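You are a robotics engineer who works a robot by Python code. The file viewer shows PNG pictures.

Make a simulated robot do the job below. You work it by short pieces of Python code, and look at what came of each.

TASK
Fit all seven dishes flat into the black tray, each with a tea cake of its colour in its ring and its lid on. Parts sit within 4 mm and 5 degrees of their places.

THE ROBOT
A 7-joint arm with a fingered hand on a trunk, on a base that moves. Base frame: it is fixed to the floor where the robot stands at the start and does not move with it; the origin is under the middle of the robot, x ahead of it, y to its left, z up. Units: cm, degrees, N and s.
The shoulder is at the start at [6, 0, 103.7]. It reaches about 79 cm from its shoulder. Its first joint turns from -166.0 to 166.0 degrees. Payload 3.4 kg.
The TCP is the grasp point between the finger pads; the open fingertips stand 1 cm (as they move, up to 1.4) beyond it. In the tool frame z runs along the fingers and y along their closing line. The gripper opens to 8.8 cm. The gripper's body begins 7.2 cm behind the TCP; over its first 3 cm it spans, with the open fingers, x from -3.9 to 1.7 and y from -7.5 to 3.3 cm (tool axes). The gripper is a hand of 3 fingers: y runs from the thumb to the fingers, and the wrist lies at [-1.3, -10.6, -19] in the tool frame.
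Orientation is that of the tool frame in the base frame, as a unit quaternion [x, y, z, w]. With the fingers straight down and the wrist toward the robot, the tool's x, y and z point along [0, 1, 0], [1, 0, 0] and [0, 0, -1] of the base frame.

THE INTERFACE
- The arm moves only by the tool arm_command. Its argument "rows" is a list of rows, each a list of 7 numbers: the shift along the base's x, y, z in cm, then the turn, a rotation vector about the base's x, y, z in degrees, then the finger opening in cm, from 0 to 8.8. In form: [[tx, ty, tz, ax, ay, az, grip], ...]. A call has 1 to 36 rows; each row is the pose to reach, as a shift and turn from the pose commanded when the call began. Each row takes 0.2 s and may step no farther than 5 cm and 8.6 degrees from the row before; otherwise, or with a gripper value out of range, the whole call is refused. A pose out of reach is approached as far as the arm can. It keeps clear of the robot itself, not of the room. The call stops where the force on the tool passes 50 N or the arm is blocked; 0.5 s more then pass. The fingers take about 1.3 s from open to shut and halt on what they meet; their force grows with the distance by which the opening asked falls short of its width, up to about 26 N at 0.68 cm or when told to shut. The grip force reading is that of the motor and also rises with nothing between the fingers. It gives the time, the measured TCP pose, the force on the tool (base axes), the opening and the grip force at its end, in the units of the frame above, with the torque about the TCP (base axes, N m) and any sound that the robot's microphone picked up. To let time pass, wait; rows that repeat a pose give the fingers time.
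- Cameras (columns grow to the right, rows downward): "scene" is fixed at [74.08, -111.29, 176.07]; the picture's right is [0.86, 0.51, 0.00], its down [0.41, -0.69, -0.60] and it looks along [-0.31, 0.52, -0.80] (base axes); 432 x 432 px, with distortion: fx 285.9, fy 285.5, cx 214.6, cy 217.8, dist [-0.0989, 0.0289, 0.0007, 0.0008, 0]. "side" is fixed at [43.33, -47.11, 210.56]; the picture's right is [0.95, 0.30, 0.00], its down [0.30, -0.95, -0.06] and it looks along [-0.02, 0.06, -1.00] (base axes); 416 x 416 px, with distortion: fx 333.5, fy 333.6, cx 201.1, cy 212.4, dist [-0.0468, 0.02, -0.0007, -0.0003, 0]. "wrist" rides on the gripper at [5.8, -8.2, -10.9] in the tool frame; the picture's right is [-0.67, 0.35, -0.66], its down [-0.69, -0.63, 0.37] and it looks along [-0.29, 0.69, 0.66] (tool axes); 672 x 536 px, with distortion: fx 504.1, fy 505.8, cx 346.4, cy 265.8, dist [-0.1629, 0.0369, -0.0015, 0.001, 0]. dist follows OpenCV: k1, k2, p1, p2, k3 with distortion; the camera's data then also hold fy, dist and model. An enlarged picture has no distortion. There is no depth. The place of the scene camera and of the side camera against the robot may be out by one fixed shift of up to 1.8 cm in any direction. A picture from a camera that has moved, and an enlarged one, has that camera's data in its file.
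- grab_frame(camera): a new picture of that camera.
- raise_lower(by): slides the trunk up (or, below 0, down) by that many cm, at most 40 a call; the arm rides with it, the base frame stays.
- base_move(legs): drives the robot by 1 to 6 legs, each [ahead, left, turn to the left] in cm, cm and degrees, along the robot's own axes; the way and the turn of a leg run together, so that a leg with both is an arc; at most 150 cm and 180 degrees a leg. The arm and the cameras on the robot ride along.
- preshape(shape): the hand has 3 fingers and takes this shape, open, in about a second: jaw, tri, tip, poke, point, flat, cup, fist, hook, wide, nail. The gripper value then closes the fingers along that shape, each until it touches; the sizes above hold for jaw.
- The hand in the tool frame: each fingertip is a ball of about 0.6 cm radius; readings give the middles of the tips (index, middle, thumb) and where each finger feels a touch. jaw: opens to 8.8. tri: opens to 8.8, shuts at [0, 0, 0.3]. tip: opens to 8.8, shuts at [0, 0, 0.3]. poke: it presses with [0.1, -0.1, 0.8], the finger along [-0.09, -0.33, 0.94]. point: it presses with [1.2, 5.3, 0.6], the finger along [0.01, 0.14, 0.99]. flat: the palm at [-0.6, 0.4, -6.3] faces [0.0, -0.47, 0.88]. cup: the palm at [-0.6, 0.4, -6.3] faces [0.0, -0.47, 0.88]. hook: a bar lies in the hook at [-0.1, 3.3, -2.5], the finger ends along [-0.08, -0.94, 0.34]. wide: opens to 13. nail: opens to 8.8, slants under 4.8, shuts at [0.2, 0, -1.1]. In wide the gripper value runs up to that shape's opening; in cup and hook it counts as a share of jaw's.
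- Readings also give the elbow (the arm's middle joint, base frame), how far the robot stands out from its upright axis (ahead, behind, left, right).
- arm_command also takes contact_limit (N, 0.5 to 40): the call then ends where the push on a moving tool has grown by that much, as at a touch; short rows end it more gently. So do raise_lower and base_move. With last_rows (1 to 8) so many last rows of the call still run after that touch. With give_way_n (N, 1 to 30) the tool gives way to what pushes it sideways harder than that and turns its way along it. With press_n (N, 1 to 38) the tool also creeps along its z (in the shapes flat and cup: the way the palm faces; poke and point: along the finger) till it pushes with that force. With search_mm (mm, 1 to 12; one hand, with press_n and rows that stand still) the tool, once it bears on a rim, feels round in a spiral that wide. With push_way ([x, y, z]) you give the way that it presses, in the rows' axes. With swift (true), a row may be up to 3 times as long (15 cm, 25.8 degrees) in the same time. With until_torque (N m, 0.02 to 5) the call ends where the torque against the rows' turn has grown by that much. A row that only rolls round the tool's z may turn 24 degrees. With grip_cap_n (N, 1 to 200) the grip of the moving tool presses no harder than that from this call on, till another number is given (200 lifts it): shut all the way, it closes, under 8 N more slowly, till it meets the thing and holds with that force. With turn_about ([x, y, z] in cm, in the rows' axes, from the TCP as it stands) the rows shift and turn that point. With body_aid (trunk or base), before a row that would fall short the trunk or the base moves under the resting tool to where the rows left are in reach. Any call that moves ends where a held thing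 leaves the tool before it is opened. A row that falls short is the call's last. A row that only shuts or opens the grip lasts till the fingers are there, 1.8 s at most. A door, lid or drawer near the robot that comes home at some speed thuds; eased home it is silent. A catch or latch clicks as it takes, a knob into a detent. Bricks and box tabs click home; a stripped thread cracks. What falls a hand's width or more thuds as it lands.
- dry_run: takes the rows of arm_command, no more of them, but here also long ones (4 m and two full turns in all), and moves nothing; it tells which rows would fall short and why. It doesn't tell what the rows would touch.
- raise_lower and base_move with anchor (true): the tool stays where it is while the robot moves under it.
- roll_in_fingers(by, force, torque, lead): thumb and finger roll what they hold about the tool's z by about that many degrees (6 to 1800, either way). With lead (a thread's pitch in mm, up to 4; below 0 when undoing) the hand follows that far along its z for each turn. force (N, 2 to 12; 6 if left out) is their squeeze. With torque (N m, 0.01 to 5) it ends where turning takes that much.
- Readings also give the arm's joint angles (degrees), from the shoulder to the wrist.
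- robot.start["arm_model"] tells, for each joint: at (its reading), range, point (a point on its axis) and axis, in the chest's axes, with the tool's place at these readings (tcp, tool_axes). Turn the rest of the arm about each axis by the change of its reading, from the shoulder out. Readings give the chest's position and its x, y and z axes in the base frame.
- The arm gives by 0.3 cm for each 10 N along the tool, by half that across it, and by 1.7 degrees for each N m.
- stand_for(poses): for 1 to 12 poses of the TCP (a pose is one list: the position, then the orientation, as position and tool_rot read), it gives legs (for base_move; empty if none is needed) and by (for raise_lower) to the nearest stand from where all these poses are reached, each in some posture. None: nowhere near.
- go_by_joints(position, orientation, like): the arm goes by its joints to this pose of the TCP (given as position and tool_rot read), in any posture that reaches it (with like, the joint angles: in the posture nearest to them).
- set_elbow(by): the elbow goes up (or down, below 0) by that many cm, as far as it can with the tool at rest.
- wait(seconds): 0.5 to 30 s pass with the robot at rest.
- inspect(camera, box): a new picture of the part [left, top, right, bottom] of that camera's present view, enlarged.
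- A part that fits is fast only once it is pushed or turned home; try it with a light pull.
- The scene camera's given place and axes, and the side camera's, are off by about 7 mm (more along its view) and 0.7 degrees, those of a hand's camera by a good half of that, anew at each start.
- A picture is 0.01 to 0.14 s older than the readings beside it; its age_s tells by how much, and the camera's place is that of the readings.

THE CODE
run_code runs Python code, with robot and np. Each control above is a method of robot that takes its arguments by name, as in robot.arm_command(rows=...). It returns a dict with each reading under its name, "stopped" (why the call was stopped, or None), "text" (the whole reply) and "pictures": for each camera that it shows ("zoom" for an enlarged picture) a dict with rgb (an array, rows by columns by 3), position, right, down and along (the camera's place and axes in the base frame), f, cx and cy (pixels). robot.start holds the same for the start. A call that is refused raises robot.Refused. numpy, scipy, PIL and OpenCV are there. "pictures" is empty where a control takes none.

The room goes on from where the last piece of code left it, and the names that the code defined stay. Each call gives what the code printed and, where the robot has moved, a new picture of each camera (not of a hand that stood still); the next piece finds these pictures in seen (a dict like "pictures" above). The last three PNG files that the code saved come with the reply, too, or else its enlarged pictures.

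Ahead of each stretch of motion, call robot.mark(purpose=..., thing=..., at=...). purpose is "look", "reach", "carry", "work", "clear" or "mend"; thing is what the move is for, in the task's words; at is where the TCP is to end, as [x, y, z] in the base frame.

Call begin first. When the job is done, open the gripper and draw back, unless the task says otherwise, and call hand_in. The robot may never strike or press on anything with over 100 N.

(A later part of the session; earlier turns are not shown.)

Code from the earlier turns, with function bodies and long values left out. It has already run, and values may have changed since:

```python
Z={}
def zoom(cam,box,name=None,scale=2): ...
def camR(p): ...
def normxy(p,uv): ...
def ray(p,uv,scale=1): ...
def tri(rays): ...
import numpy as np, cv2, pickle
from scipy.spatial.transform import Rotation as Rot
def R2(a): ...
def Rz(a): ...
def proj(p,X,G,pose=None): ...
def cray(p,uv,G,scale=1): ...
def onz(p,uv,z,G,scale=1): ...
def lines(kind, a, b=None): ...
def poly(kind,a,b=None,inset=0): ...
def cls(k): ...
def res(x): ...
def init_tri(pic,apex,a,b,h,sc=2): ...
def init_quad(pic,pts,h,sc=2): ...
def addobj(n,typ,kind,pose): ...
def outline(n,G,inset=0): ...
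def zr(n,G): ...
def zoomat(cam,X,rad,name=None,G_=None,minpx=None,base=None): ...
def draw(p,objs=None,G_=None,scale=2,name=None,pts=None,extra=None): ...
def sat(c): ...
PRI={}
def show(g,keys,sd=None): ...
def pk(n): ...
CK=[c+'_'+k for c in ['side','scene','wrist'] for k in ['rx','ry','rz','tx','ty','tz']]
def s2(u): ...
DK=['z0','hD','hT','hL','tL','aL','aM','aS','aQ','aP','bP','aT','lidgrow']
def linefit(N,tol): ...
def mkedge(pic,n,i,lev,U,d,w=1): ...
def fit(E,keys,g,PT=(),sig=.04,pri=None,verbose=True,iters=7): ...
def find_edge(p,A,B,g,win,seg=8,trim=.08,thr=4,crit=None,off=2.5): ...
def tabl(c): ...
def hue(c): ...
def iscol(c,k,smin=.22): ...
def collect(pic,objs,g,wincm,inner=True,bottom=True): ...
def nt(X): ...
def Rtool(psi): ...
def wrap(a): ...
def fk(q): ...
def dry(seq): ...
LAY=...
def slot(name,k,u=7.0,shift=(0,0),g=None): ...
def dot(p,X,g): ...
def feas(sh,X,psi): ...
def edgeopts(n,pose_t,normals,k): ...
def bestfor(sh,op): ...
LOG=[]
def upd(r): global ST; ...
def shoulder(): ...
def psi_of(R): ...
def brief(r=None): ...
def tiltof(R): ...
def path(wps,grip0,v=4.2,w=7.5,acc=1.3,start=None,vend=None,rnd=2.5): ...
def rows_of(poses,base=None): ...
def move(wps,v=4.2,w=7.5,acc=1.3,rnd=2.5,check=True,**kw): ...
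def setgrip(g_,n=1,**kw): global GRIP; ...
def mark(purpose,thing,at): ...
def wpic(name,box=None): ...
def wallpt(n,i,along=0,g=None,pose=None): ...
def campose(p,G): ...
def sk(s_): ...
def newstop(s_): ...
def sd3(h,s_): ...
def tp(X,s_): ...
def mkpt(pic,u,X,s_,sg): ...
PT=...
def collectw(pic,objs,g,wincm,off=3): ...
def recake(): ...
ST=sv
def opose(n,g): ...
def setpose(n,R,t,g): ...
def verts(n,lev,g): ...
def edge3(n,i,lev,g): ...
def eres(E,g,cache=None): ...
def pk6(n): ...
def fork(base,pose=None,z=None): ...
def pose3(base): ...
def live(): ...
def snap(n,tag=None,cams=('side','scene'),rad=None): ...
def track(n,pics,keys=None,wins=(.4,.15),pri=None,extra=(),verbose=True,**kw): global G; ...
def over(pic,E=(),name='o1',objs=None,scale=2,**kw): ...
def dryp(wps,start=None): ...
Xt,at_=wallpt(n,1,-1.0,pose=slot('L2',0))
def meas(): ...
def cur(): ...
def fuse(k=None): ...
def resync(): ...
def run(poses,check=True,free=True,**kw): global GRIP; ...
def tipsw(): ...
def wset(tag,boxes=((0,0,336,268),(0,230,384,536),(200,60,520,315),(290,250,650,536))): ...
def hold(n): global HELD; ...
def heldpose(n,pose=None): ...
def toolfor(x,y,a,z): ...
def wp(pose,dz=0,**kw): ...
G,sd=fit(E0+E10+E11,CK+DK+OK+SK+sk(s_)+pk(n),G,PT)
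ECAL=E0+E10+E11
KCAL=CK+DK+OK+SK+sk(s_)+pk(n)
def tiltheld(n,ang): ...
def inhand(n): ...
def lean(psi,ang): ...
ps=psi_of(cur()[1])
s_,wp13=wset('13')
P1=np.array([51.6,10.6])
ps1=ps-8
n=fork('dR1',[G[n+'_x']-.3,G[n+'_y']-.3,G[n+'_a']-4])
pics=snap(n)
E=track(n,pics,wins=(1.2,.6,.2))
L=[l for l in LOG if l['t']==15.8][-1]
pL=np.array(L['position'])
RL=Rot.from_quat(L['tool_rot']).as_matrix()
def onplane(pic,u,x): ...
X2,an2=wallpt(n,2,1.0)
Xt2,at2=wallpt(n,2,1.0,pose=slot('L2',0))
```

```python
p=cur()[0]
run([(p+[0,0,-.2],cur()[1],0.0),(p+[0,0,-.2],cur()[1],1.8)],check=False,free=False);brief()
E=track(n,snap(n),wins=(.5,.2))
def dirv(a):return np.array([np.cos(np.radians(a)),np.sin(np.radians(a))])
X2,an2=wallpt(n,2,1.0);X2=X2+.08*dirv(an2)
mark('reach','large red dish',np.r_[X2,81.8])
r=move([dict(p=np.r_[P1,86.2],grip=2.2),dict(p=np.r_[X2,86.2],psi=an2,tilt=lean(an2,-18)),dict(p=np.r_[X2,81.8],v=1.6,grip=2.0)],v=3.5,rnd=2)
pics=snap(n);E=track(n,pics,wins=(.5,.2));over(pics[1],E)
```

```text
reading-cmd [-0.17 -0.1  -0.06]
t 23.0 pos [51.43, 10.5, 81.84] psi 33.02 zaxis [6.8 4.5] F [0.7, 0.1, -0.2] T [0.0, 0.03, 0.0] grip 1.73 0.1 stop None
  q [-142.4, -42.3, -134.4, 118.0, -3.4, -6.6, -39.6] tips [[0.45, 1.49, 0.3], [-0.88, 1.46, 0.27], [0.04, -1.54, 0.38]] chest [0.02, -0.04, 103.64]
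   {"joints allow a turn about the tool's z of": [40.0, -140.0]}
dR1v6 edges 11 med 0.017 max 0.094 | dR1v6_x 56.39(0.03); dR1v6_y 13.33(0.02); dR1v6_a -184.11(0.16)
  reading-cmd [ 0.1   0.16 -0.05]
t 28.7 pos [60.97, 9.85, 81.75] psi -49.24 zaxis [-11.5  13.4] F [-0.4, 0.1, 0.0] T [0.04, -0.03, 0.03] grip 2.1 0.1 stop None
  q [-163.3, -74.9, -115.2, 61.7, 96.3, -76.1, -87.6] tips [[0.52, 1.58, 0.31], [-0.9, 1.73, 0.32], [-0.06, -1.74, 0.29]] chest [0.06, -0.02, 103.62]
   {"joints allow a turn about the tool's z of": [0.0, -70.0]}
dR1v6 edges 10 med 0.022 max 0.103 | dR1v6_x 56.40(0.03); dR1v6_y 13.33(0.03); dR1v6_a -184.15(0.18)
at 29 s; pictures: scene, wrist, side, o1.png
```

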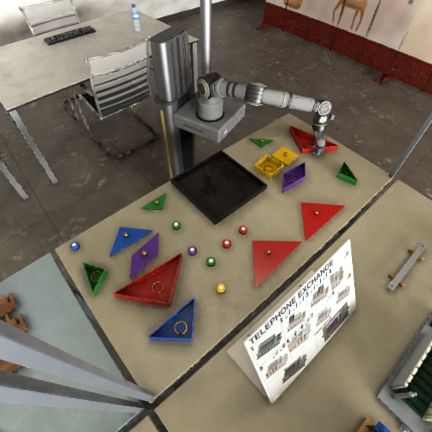

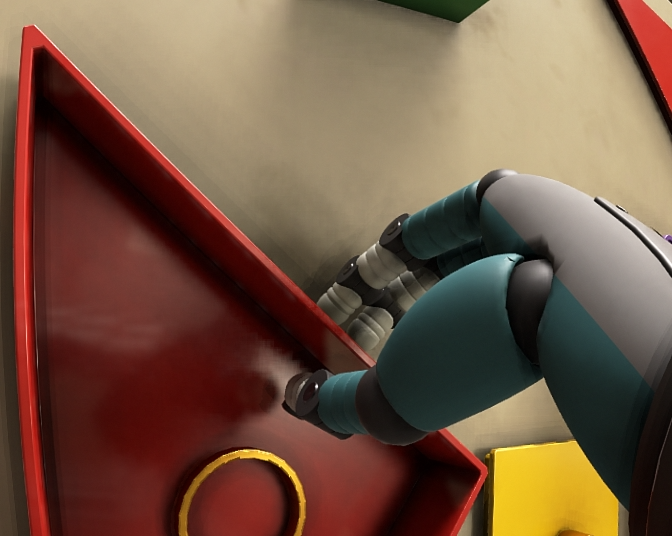

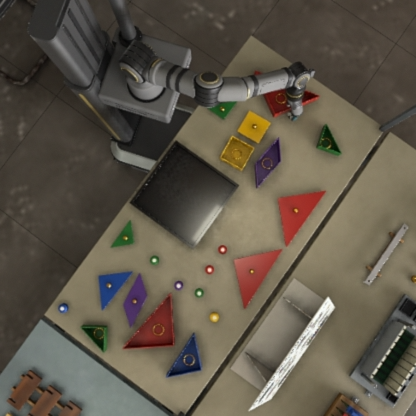

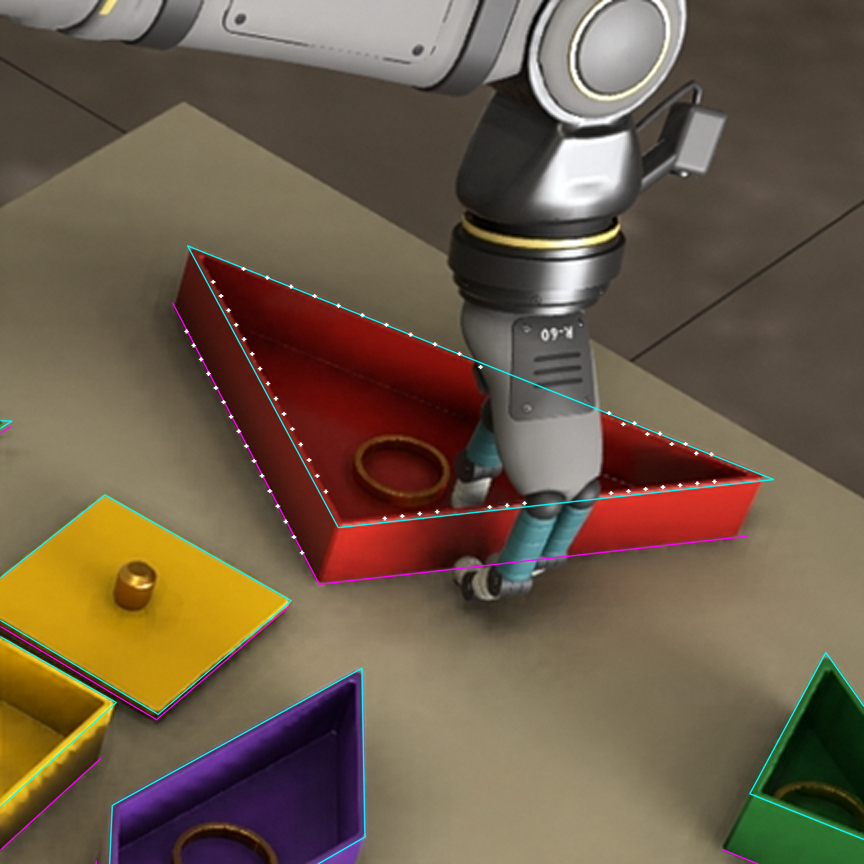

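```python
s_,wp14=wset('14',((0,0,336,268),(0,230,384,536),(200,60,520,315),(350,330,610,536)))
E14=track(n,pics+wp14,pk(n)+sk(s_),wins=(.25,.1));ECAL+=E14;KCAL+=pk(n)+sk(s_)
setgrip(0,2)
hold(n);n=fork('dR1')
mark('carry','large red dish',np.r_[Xt2,82.4])
r=move([dict(p=cur()[0]+[0,0,5.5])],v=2,acc=.6)
heldpose(n);pics=snap(n);s_,wp15=wset('15')
E=track(n,pics,pk6(n),wins=(1,.5,.2))
E=track(n,pics+wp15,pk6(n)+sk(s_),wins=(.3,.12));inhand(n);print(verts(n,0,G));over(pics[1],E)
```

```text
dR1v6 edges 17 med 0.013 max 0.106 | dR1v6_x 56.41(0.02); dR1v6_y 13.33(0.02); dR1v6_a -184.13(0.12); p14_dx -0.07(0.04); p14_dy 0.01(0.03); p14_dz -0.06(0.04); p14_ax 0.01(0.06); p14_ay 0.01(0.06); p14_az -0.00(0.06)
t 31.0 pos [60.98, 9.8, 81.78] psi -49.10 zaxis [-11.2  13.3] F [0.7, 0.1, 0.6] T [-0.08, -0.09, 0.0] grip 0.0 25.6 stop None
  q [-163.1, -74.7, -115.2, 62.1, 96.0, -75.9, -87.4] tips [[0.34, 0.6, 0.33], [-1.21, 0.65, 0.29], [0.02, -0.43, 0.23]] chest [0.07, -0.02, 103.62]
   {'mean force': [0.13, -0.13, -0.11], 'touch': [[0.34, 0.34, 0.4], [-1.27, 0.17, 0.54], [-0.09, -0.06, 0.03]], "joints allow a turn about the tool's z of": [0.0, -70.0]}
  reading-cmd [-0.12 -0.26  0.05]
t 32.8 pos [60.76, 9.46, 87.34] psi -49.27 zaxis [-11.7  13.3] F [0.5, -0.3, -2.3] T [-0.08, -0.12, 0.02] grip 0.0 26.0 stop None
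  q [-161.9, -70.1, -111.1, 61.4, 98.5, -81.9, -90.4] tips [[0.52, 0.62, 0.26], [-1.23, 0.52, 0.16], [0.02, -0.43, 0.23]] chest [0.07, -0.02, 103.62]
   {'touch': [[0.44, 0.22, 0.37], [-1.29, 0.17, 0.42], [-0.03, -0.17, 0.09]], "joints allow a turn about the tool's z of": [0.0, -70.0]}
dR1v10 edges 12 med 0.010 max 0.155 | dR1v10_x 56.38(0.04); dR1v10_y 13.50(0.05); dR1v10_a 169.71(0.27); dR1v10_z 6.04(0.06); dR1v10_rx 1.00(0.33); dR1v10_ry 4.12(0.36)
dR1v10 edges 18 med 0.010 max 0.103 | dR1v10_x 56.39(0.03); dR1v10_y 13.53(0.03); dR1v10_a 169.61(0.14); dR1v10_z 6.00(0.04); dR1v10_rx 0.86(0.25); dR1v10_ry 3.97(0.18); p15_dx -0.04(0.05); p15_dy -0.08(0.04); p15_dz -0.02(0.06); p15_ax -0.01(0.06); p15_ay 0.01(0.06); p15_az 0.00(0.06)
dish up in tool: tilt about x -14.7 about y 2.5
[[71.05 16.69 85.01]
 [43.8  21.69 86.97]
 [54.92  5.53 85.96]]
at 33 s; pictures: scene, wrist, side, o1.png
```

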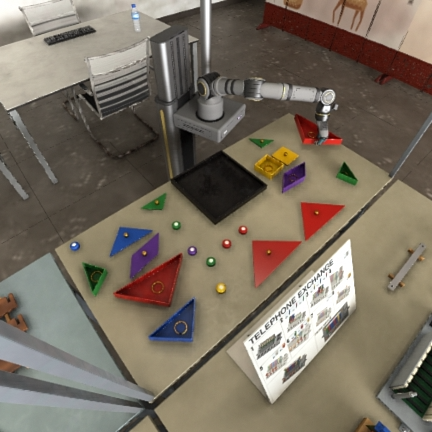

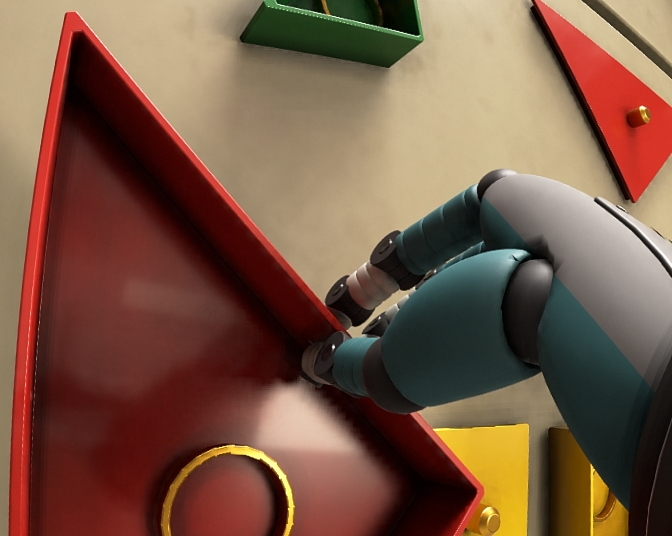

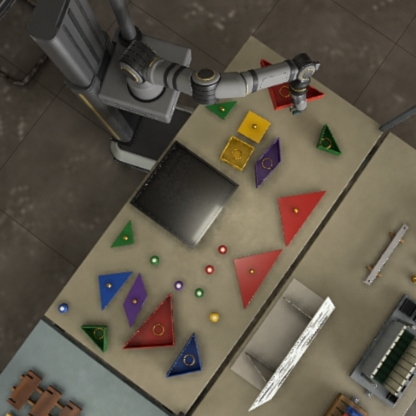

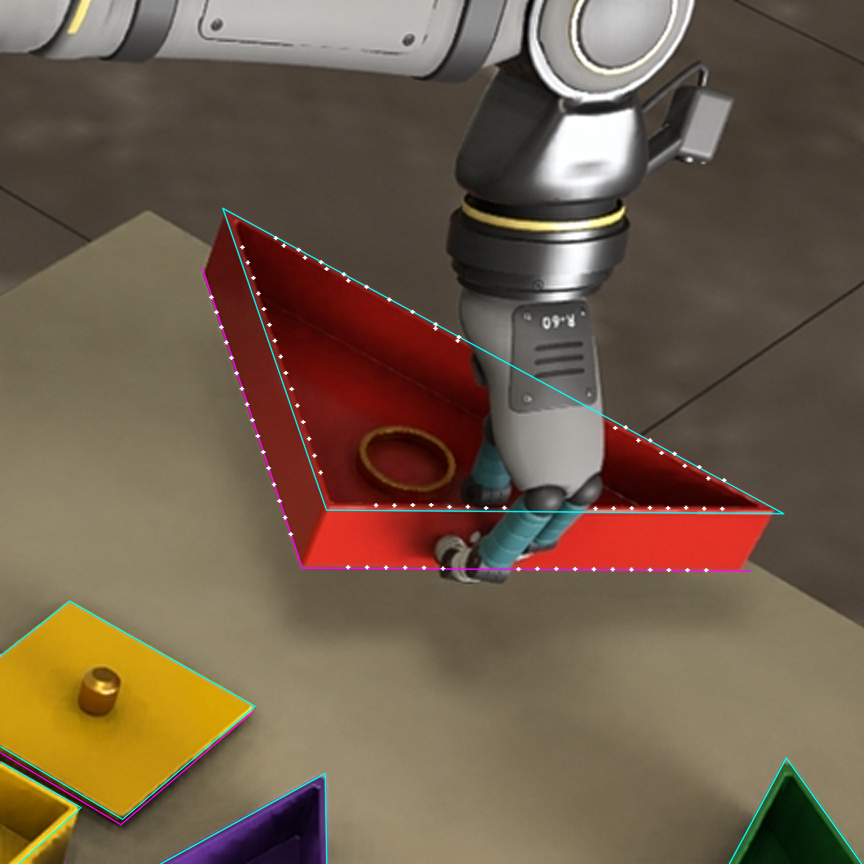

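```python
hold(n)
tg=slot('L2',0,shift=(0,-.6));print(tg)
T=toolfor(*tg,83.5)
r=move([wp(T,2.2,arc=.4),wp(T,0,v=1.5)],v=3.2,w=5,acc=.6,rnd=3)
n=fork('dR1');heldpose(n);pics=snap(n);s_,wp16=wset('16')
E=track(n,pics,pk6(n),wins=(.6,.2))
E=track(n,pics+wp16,pk6(n)+sk(s_),wins=(.3,.12));inhand(n);print(verts(n,0,G));over(pics[0],E);over(pics[1],E,'o2')
```

```text
[ 34.18 -27.52 161.97]
  reading-cmd [-0.12 -0.2   0.08]
t 38.1 pos [37.88, -32.11, 85.26] psi -56.03 zaxis [-6.1 13.5] F [-0.4, 0.5, -1.9] T [-0.12, -0.09, 0.01] grip 0.0 25.8 stop None
  q [-77.6, -58.2, -106.3, 107.1, 98.2, -53.0, -118.6] tips [[0.35, 0.41, 0.33], [-0.83, 0.56, 0.29], [-0.18, -0.52, 0.19]] chest [-0.12, -0.1, 103.79]
   {'touch': [[0.48, 0.19, 0.3], [-0.79, 0.4, 0.51], [-0.08, -0.1, 0.16]], "joints allow a turn about the tool's z of": [110.0, -30.0]}
dR1v12 edges 11 med 0.009 max 0.038 | dR1v12_x 33.31(0.04); dR1v12_y -28.20(0.05); dR1v12_a 171.25(0.25); dR1v12_z 3.54(0.08); dR1v12_rx 0.08(0.66); dR1v12_ry 1.10(0.44)
dR1v12 edges 18 med 0.009 max 0.042 | dR1v12_x 33.34(0.03); dR1v12_y -28.24(0.03); dR1v12_a 171.28(0.13); dR1v12_z 3.60(0.04); dR1v12_rx -0.17(0.37); dR1v12_ry 1.09(0.22); p16_dx -0.12(0.04); p16_dy 0.07(0.03); p16_dz -0.07(0.05); p16_ax 0.01(0.06); p16_ay 0.02(0.06); p16_az -0.00(0.06)
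dish up in tool: tilt about x -14.3 about y 3.5
[[ 47.93 -24.66  83.29]
 [ 20.49 -20.45  83.8 ]
 [ 32.11 -36.28  83.63]]
at 38 s; pictures: scene, wrist, side, o1.png, o2.png
```

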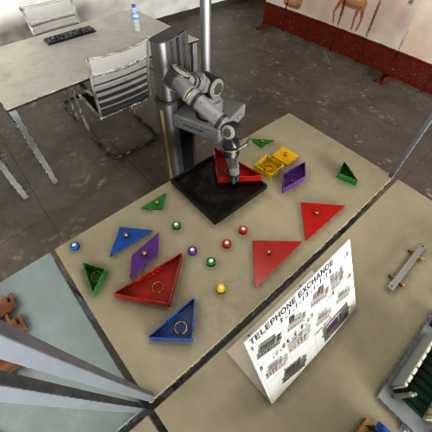

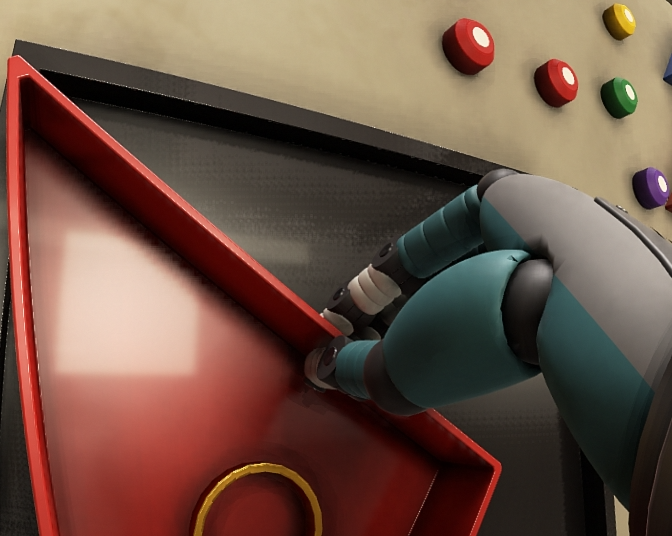

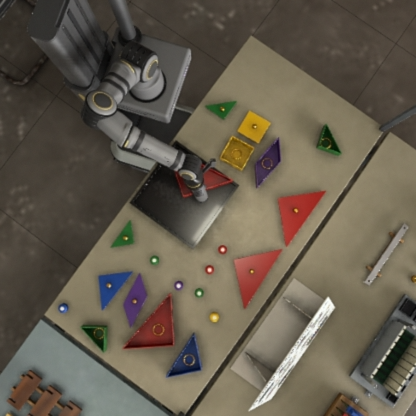

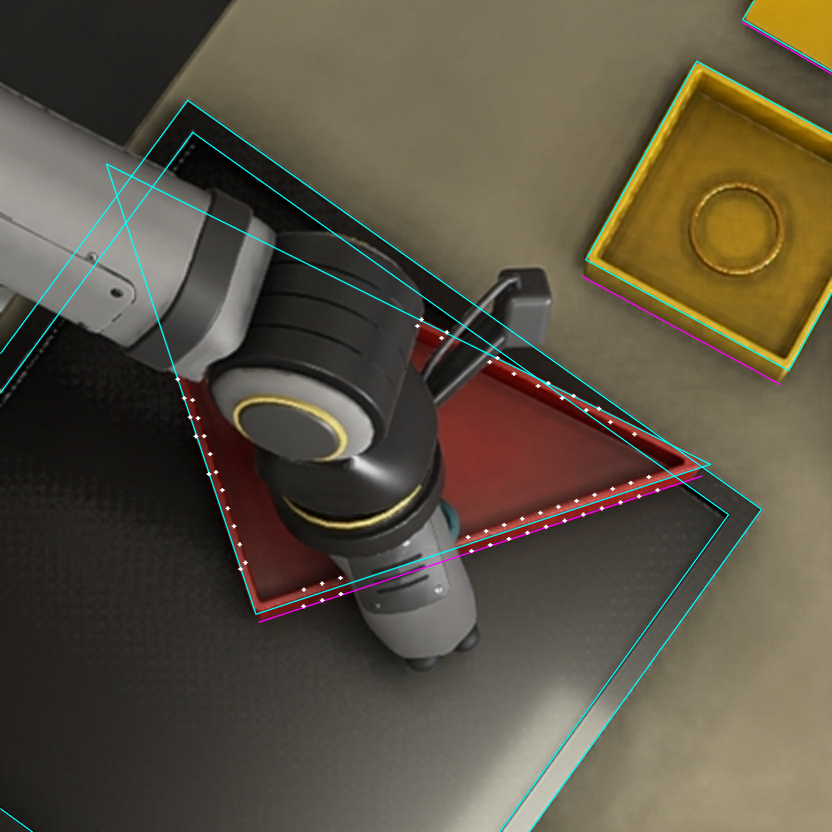

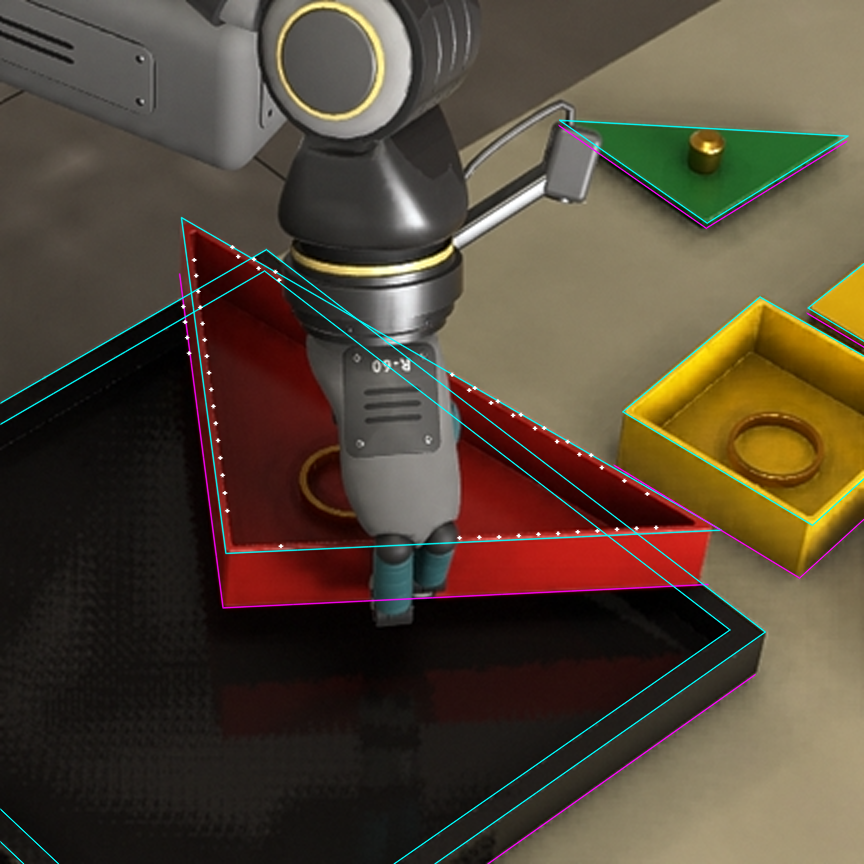

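```python
Ed=E
q=wpic('w16t',[0,20,270,235]);q['stop']='p16';q=wpic('w16u',[240,70,500,277]);q['stop']='p16'
Et=sum([collectw(p,['tray'],G,.15) for p in ['w16t','w16u']],[])
for e,v in zip(Et,eres(Et,G)):print(e['pic'],e['n'],e['i'],e['lev'],len(e['U']),v)
V=verts('tray',2,G)
ex=[]
for hf,col in [(.5,(255,0,0)),(1.0,(0,255,0))]:
    W_=V.copy();W_[:,2]=G['z0']+hf;ex+=[(W_[i],W_[(i+1)%4],col) for i in range(4)]
q=dict(Z['w16t']);q['rgb']=(255*(q['rgb']/255.)**.55).astype(np.uint8)
draw(q,['tray'],name='o1',extra=ex,pts=[u for e in Et if e['pic']=='w16t' for u in e['U']])
```

```text
w16t tray 1 1 20 [0.09 0.1 ]
w16t tray 1 2 17 [0.14 0.15]
w16t tray 2 1 10 [0.02 0.02]
w16u tray 1 1 20 [0.07 0.08]
w16u tray 1 2 18 [0.12 0.13]
at 38 s; pictures: o1.png
```

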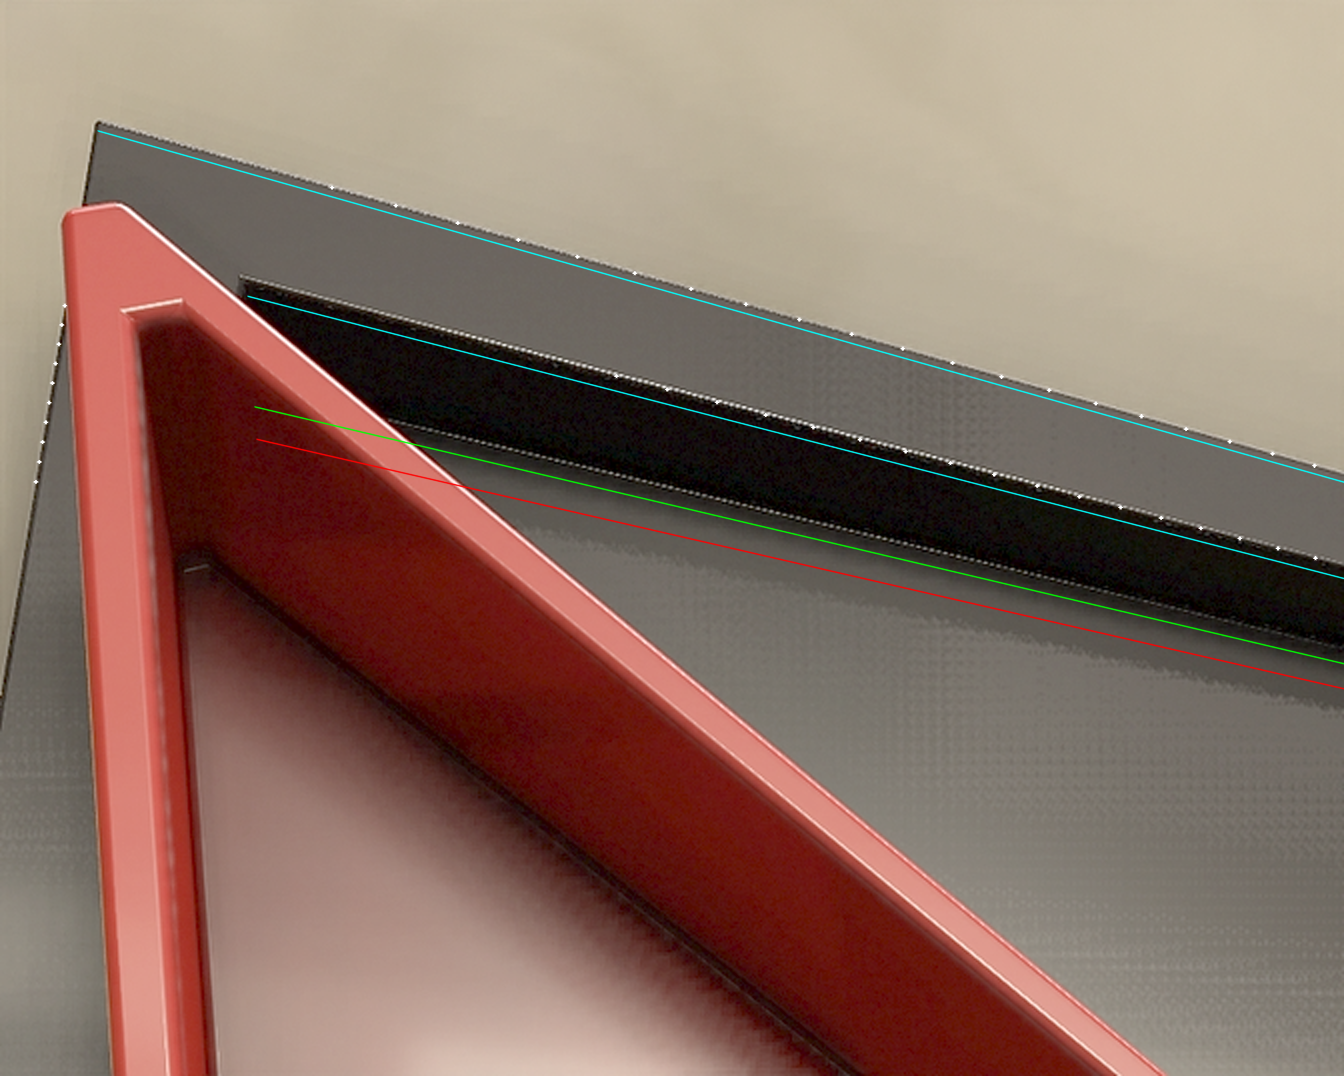

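```python
ECAL+=Ed+Et;KCAL+=pk6(n)+sk('p16')+['wT'];PRI['wT']=(1.0,.03)
G,sd=fit(ECAL,KCAL,G,PT);recake()
show(G,CK,sd);show(G,DK+['wT'],sd);show(G,sk('p16')+pk6(n)+pk('tray'))
for e,v in zip(Et,eres(Et,G)):print(e['i'],e['lev'],v,end=';')
def lay(n,sl=None,u=7.0):
    """pose in the tray's own axes, and its offset from the slot"""
    c=R2(-G['tray_a'])@(np.array([G[n+'_x']-G['tray_x'],G[n+'_y']-G['tray_y']]));a=G[n+'_a']-G['tray_a']
    if sl:
        per={'Q':90,'P':180}.get(sl,360);return np.r_[c-np.array(LAY[sl][:2])*u,(a-LAY[sl][2]+per/2)%per-per/2]
    return np.r_[c,a]
def layv(n,lev=0):
    V=verts(n,lev,G);return np.c_[(V[:,:2]-[G['tray_x'],G['tray_y']])@R2(G['tray_a']),V[:,2]]
hold(n)
tg=slot('L2',0,shift=(0,-.9));T=toolfor(*tg,83.0)
r=move([wp(T)],v=1.0,w=2,acc=.3)
n=fork('dR1');heldpose(n);pics=snap(n);s_,wp_=wset('17')
E=track(n,pics,pk6(n),wins=(.6,.2),verbose=False)
E=track(n,pics+wp_,pk6(n)+sk(s_),wins=(.3,.12));inhand(n);print(lay(n,'L2'),layv(n));over(pics[0],E)
```

```text
edges 247 med|r| 0.012 p90 0.038 pts [ 0.9  0.1  0.1 -0.1 -0.6 -0.6  0.4 -0.5  0.3 -0.2  1.  -1.4 -0.8 -0.7 -1.   0.   0.4 -0.2 -0.6 -1.5 -0.4  0.2 -0.6  0.1]
side_rx -0.21(0.07); side_ry 0.20(0.08); side_rz 0.18(0.07); side_tx -0.26(0.19); side_ty 0.13(0.17); side_tz 1.56(0.16); scene_rx 1.00(0.04); scene_ry -0.12(0.06); scene_rz 0.82(0.06); scene_tx 0.71(0.17); scene_ty 0.21(0.11); scene_tz 2.59(0.18); wrist_rx 0.09(0.08); wrist_ry 0.18(0.07); wrist_rz 0.23(0.07); wrist_tx 0.08(0.06); wrist_ty 0.04(0.05); wrist_tz -1.46(0.06)
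z0 80.02(0.08); hD 3.10(0.02); hT 2.53(0.03); hL 0.78(0.03); aL 5.76(0.01); aM 4.04(0.01); aS 2.84(0.01); aQ 4.89(0.01); aP 3.43(0.02); bP 4.89(0.02); aT 15.05(0.02); lidgrow -0.04(0.01); wD 0.29(0.01); wT 0.98(0.02)
p16_dx -0.06; p16_dy 0.04; p16_dz -0.06; p16_ax 0.02; p16_ay 0.02; p16_az -0.01; dR1v12_x 33.37; dR1v12_y -28.29; dR1v12_a 171.25; dR1v12_z 3.56; dR1v12_rx -0.14; dR1v12_ry 1.16; tray_x 31.90; tray_y -34.84; tray_a -18.00
1 1 [-0.   -0.01];1 2 [0.02 0.02];2 1 [0.01 0.01];1 1 [-0. -0.];1 2 [0.02 0.02];  reading-cmd [ 0.04  0.01 -0.03]
t 40.1 pos [38.13, -32.22, 84.67] psi -64.99 zaxis [-2.6 14.1] F [0.2, -0.8, -1.8] T [-0.11, -0.09, 0.04] grip 0.0 26.2 stop None
  q [-79.3, -57.0, -108.4, 107.6, 95.9, -53.2, -106.4] tips [[0.35, 0.41, 0.33], [-0.76, 0.58, 0.16], [-0.12, -0.54, 0.21]] chest [-0.12, -0.1, 103.79]
   {'touch': [[0.38, 0.19, 0.33], [-0.74, 0.2, 0.4], [-0.09, -0.23, 0.13]], "joints allow a turn about the tool's z of": [110.0, -40.0]}
dR1v14 edges 18 med 0.006 max 0.086 | dR1v14_x 34.37(0.02); dR1v14_y -27.76(0.03); dR1v14_a 161.36(0.11); dR1v14_z 2.94(0.05); dR1v14_rx -0.41(0.39); dR1v14_ry 0.27(0.30); p17_dx 0.01(0.04); p17_dy -0.02(0.03); p17_dz -0.01(0.05); p17_ax -0.00(0.06); p17_ay -0.00(0.06); p17_az 0.01(0.06)
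dish up in tool: tilt about x -14.5 about y 4.0
[ 0.16 -0.7  -0.64] [[ 14.12  13.1   82.88]
 [-13.67  13.41  82.94]
 [  0.07  -0.64  83.03]]
at 40 s; pictures: scene, wrist, side, o1.png
```

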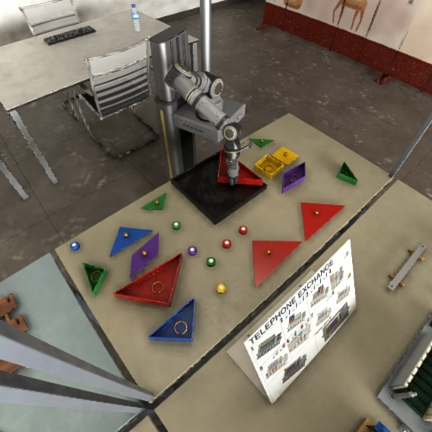

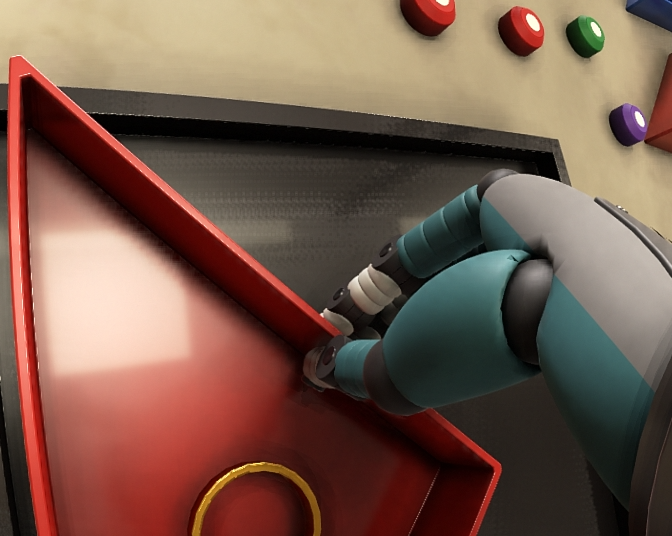

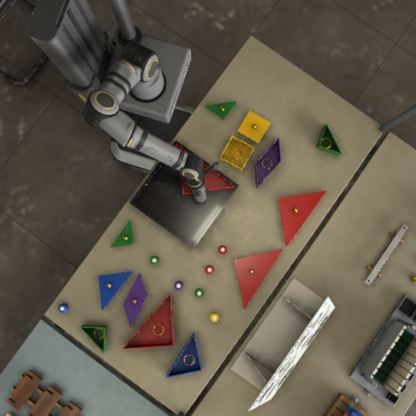

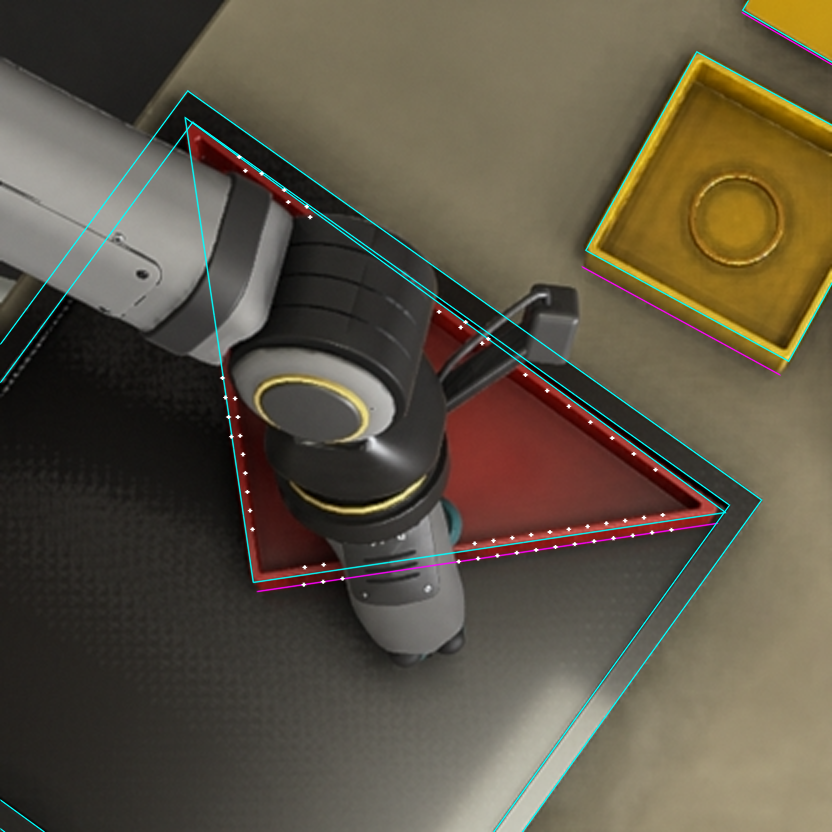

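```python
SH=dict(L2=(-.06,.09),L1=(-.09,.06),S1=(.04,.2),Q=(-.08,.16),S2=(-.13,.1),P=(-.2,-.02),M=(0,0))
ZF=G['z0']+1.0
def measure_held(base,sl,tag,show_=0):
    n=fork(base);heldpose(n);pics=snap(n);s_,wp_=wset(tag)
    E=track(n,pics,pk6(n),wins=(.6,.2),verbose=False,pri={k:(G[k],1.5) for k in pk6(n)[4:]})
    E=track(n,pics+wp_,pk6(n)+sk(s_),wins=(.3,.12));inhand(n);print('off slot',lay(n,sl),'want',SH[sl]);print(layv(n));over(pics[show_],E);hold(n)
    return n,E,pics,wp_
hold(n)
Ta=toolfor(*slot('L2',0,shift=(-.05,-.6)),ZF+.5);Tb=toolfor(*slot('L2',0,shift=(-.06,-.2)),ZF+.2)
r=move([wp(Ta),wp(Tb)],v=.6,w=2,acc=.3,rnd=.5)
n,E,pics,wp_=measure_held('dR1','L2','18')
```

```text
reading-cmd [-0.08  0.03 -0.04]
t 41.3 pos [38.0, -31.62, 82.9] psi -64.33 zaxis [-2.6 14.7] F [-0.5, -0.4, -1.4] T [-0.1, -0.06, 0.01] grip 0.0 25.9 stop None
  q [-79.8, -58.5, -110.2, 108.8, 93.5, -51.3, -104.8] tips [[0.45, 0.58, 0.33], [-0.95, 0.56, 0.32], [-0.03, -0.45, 0.15]] chest [-0.12, -0.1, 103.79]
   {'touch': [[0.36, 0.21, 0.27], [-1.11, 0.34, 0.54], [0.06, -0.24, 0.08]], "joints allow a turn about the tool's z of": [110.0, -40.0]}
dR1v16 edges 18 med 0.006 max 0.131 | dR1v16_x 34.35(0.02); dR1v16_y -27.15(0.03); dR1v16_a 160.98(0.10); dR1v16_z 1.27(0.05); dR1v16_rx 0.29(0.39); dR1v16_ry 0.45(0.29); p18_dx -0.00(0.04); p18_dy -0.07(0.03); p18_dz -0.02(0.05); p18_ax -0.01(0.06); p18_ay -0.00(0.06); p18_az 0.00(0.06)
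dish up in tool: tilt about x -14.0 about y 4.3
off slot [-0.05 -0.13 -1.02] want (-0.06, 0.09)
[[ 13.95  13.58  81.18]
 [-13.84  14.07  81.43]
 [ -0.19  -0.07  81.28]]
at 41 s; pictures: scene, wrist, side, o1.png
```

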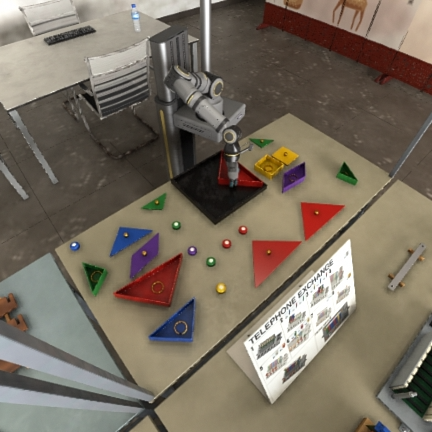

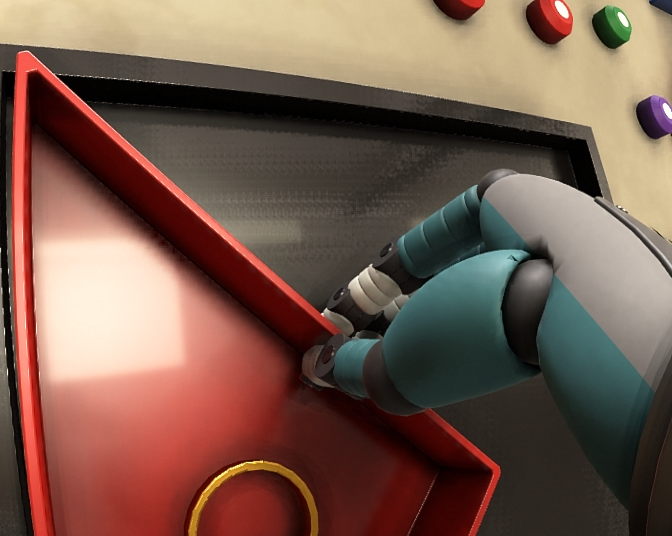

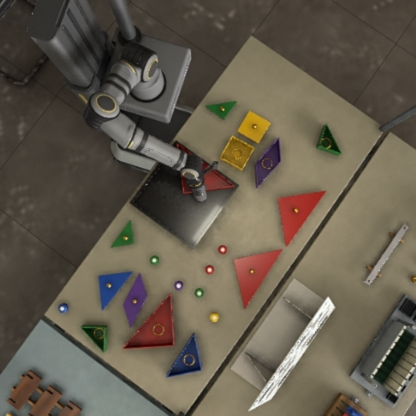

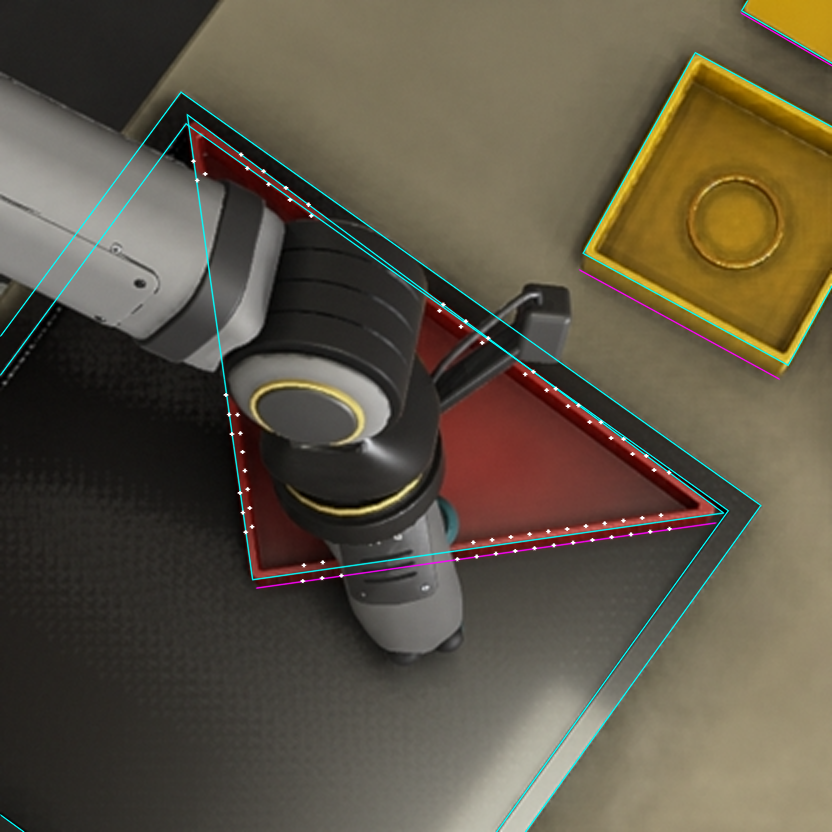

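```python
Ta=toolfor(*slot('L2',0,shift=(-.06,.12)),ZF+.12);Tb=toolfor(*slot('L2',0,shift=(-.06,.12)),ZF-.1)
r=move([wp(Ta),wp(Tb)],v=.25,w=.8,acc=.2,rnd=0)
n,E,pics,wp_=measure_held('dR1','L2','19')
```

```text
reading-cmd [-0.08 -0.1   0.34]
t 42.3 pos [38.12, -31.43, 82.95] psi -63.26 zaxis [-2.5 14.3] F [-0.6, -2.9, 5.1] T [-0.12, -0.07, 0.02] grip 0.0 25.8 stop None
  q [-79.9, -58.5, -110.2, 109.3, 92.8, -50.8, -104.9] tips [[0.43, 0.34, 0.28], [-0.9, 0.55, 0.35], [-0.03, -0.45, 0.15]] chest [-0.17, -0.09, 103.8]
   {'touch': [[0.34, 0.17, 0.3], [-1.02, 0.14, 0.5], [-0.04, -0.2, 0.15]], "joints allow a turn about the tool's z of": [120.0, -40.0]}
dR1v18 edges 18 med 0.008 max 0.083 | dR1v18_x 34.39(0.02); dR1v18_y -26.95(0.03); dR1v18_a 161.78(0.11); dR1v18_z 1.20(0.05); dR1v18_rx -0.07(0.39); dR1v18_ry 0.18(0.29); p19_dx -0.00(0.04); p19_dy -0.04(0.03); p19_dz 0.01(0.05); p19_ax -0.01(0.06); p19_ay 0.00(0.06); p19_az 0.00(0.06)
dish up in tool: tilt about x -14.0 about y 4.5
off slot [-0.06  0.07 -0.22] want (-0.06, 0.09)
[[ 13.85  13.97  81.17]
 [-13.93  14.08  81.24]
 [ -0.09   0.13  81.23]]
at 42 s; pictures: scene, wrist, side, o1.png
```

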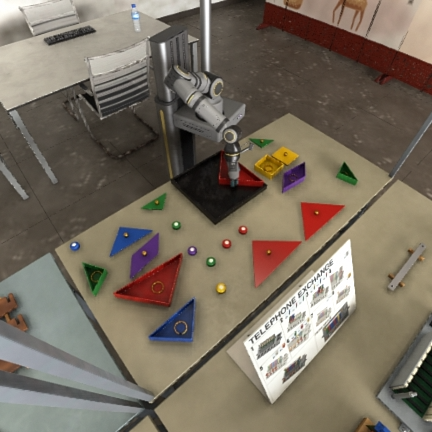

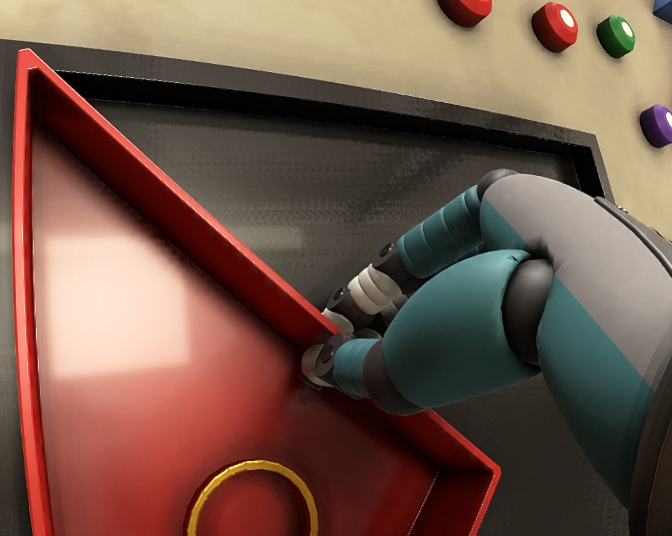

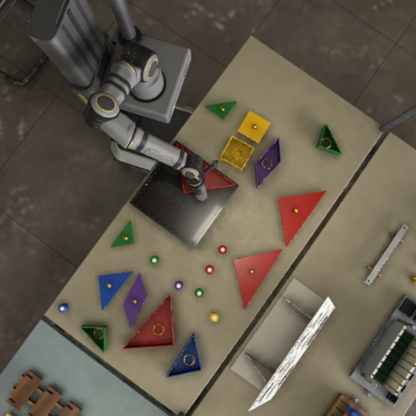

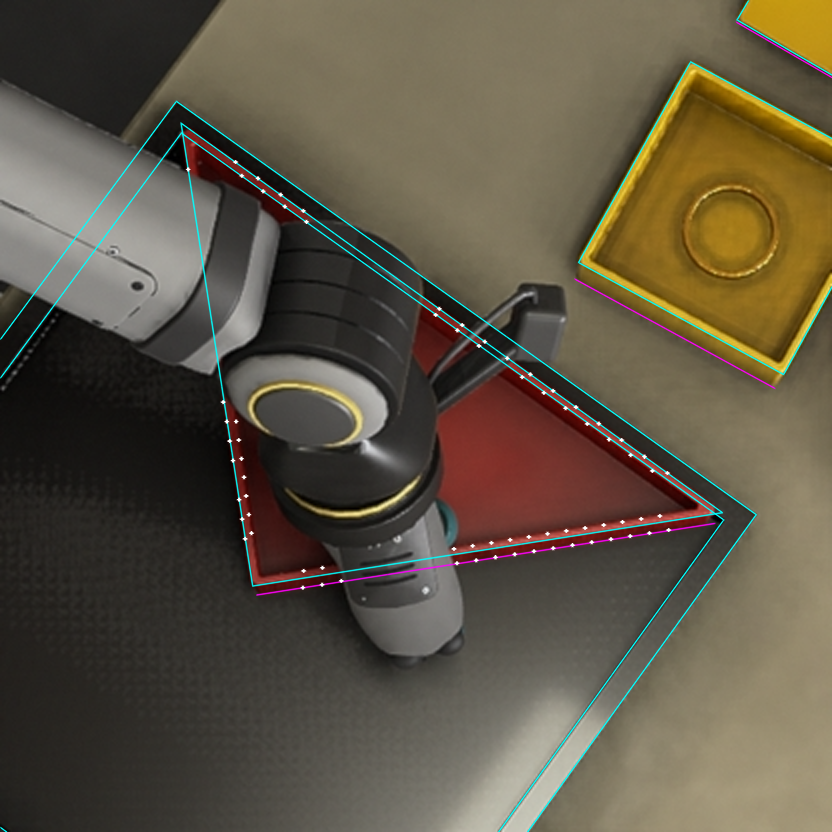

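```python
ZF=G['z0']+1.2
def release(thing,up=4.5,g_=1.8,dz=0.,then=None):
    p,R=cur();mark('clear',thing,p+[0,0,up])
    run([(p+[0,0,dz],R,g_)],check=False,free=False)
    if up: return move([dict(p=p+[0,0,up])]+(then or []),v=2.5,acc=.8)
p,R=cur();mark('clear','large red dish',p+[0,0,12])
run([(p+[0,0,.25],R,0.),(p+[0,0,.25],R,1.8)],check=False,free=False);brief()
move([dict(p=p+[0,0,4.5])],v=2.5,acc=.8)
r=upd(robot.raise_lower(by=7.5));resync();brief();print(r['trunk travel left (down, up)'])
nh=dirv(G['tray_a']);th=dirv(G['tray_a']+90)
def basepose():
    ax=np.array(ST['chest axes']);return np.array(ST['chest position'][:2]),np.degrees(np.arctan2(ax[0,1],ax[0,0]))
def drive(n_,t_,head=None,**kw):
    """stand with the shoulder at table coordinates n_,t_"""
    head=G['tray_a'] if head is None else head
    b,h=basepose();tg=nh*n_+th*t_-6.13*dirv(head);dh=wrap(head-h);d=R2(-h-dh/2)@(tg-b)
    if abs(dh)>.01:d=d*np.radians(dh/2)/np.sin(np.radians(dh/2))
    r=upd(robot.base_move(legs=[[float(d[0]),float(d[1]),float(dh)]],**kw));resync();brief();print('shoulder',nt(shoulder()),basepose(),r['robot x, y, heading'])
X,an=wallpt('dR2',1,-1.0);print(X,an,nt(X))
mark('reach','second large red dish',np.r_[X,81.8])
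drive(14,-60)
n=fork('dR1',[G[n+'_x'],G[n+'_y'],G[n+'_a'],1.2][:3],z=1.2);pics=snap(n);E=track(n,pics,wins=(.3,.12));print(lay(n,'L2'));over(pics[0],E)
```

```text
reading-cmd [ 0.18  0.01 -0.03]
t 43.8 pos [38.37, -31.34, 82.88] psi -63.26 zaxis [-2.5 14.3] F [-0.2, -0.1, -0.1] T [-0.01, 0.01, 0.04] grip 1.7 0.0 stop None
  q [-80.0, -58.4, -110.2, 109.4, 92.7, -50.8, -104.6] tips [[0.45, 1.45, 0.28], [-0.9, 1.52, 0.37], [-0.06, -1.57, 0.26]] chest [-0.13, -0.09, 103.79]
   {"joints allow a turn about the tool's z of": [120.0, -40.0]}
  reading-cmd [ 0.22 -0.04 -0.06]
t 45.2 pos [38.41, -31.39, 87.1] psi -63.26 zaxis [-2.5 14.2] F [-0.1, -0.8, 0.1] T [0.03, -0.01, -0.03] grip 1.73 0.0 stop None
  q [-77.0, -55.4, -104.2, 108.8, 98.9, -54.6, -109.0] tips [[0.52, 1.55, 0.32], [-0.9, 1.52, 0.37], [-0.06, -1.57, 0.26]] chest [-0.13, -0.09, 103.79]
   {"joints allow a turn about the tool's z of": [110.0, -40.0]}
t 46.6 pos [38.29, -31.38, 94.61] psi -63.26 zaxis [-2.5 14.3] F [-0.6, -0.2, -0.2] T [-0.02, 0.04, 0.03] grip 1.73 0.0 stop None
  q [-77.1, -54.6, -104.5, 108.9, 99.6, -54.1, -109.3] tips [[0.52, 1.55, 0.32], [-0.9, 1.52, 0.37], [-0.06, -1.57, 0.26]] chest [-0.05, -0.08, 111.32]
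[-58.5, 0.5]
[ 39.53 -92.41] -68.12700895029782 [ 66.16 -75.67]
t 49.9 pos [15.65, -102.63, 94.41] psi -81.13 zaxis [ 2.1 14.5] F [-0.2, 0.0, 0.4] T [0.03, 0.0, 0.03] grip 1.73 0.1 stop None
  q [-77.1, -54.6, -104.4, 108.7, 99.8, -54.2, -109.4] tips [[0.52, 1.55, 0.32], [-0.9, 1.52, 0.37], [-0.06, -1.57, 0.26]] chest [-11.24, -61.04, 111.21]
shoulder [ 14.31 -61.52] (array([-11.24, -61.04]), np.float64(-17.956619356738223)) [-11.26, -60.68, -18.0]
dR1v20 edges 11 med 0.015 max 0.051 | dR1v20_x 34.44(0.02); dR1v20_y -26.92(0.02); dR1v20_a 161.94(0.12)
[-0.03  0.11 -0.06]
at 50 s; pictures: scene, wrist, side, o1.png
```

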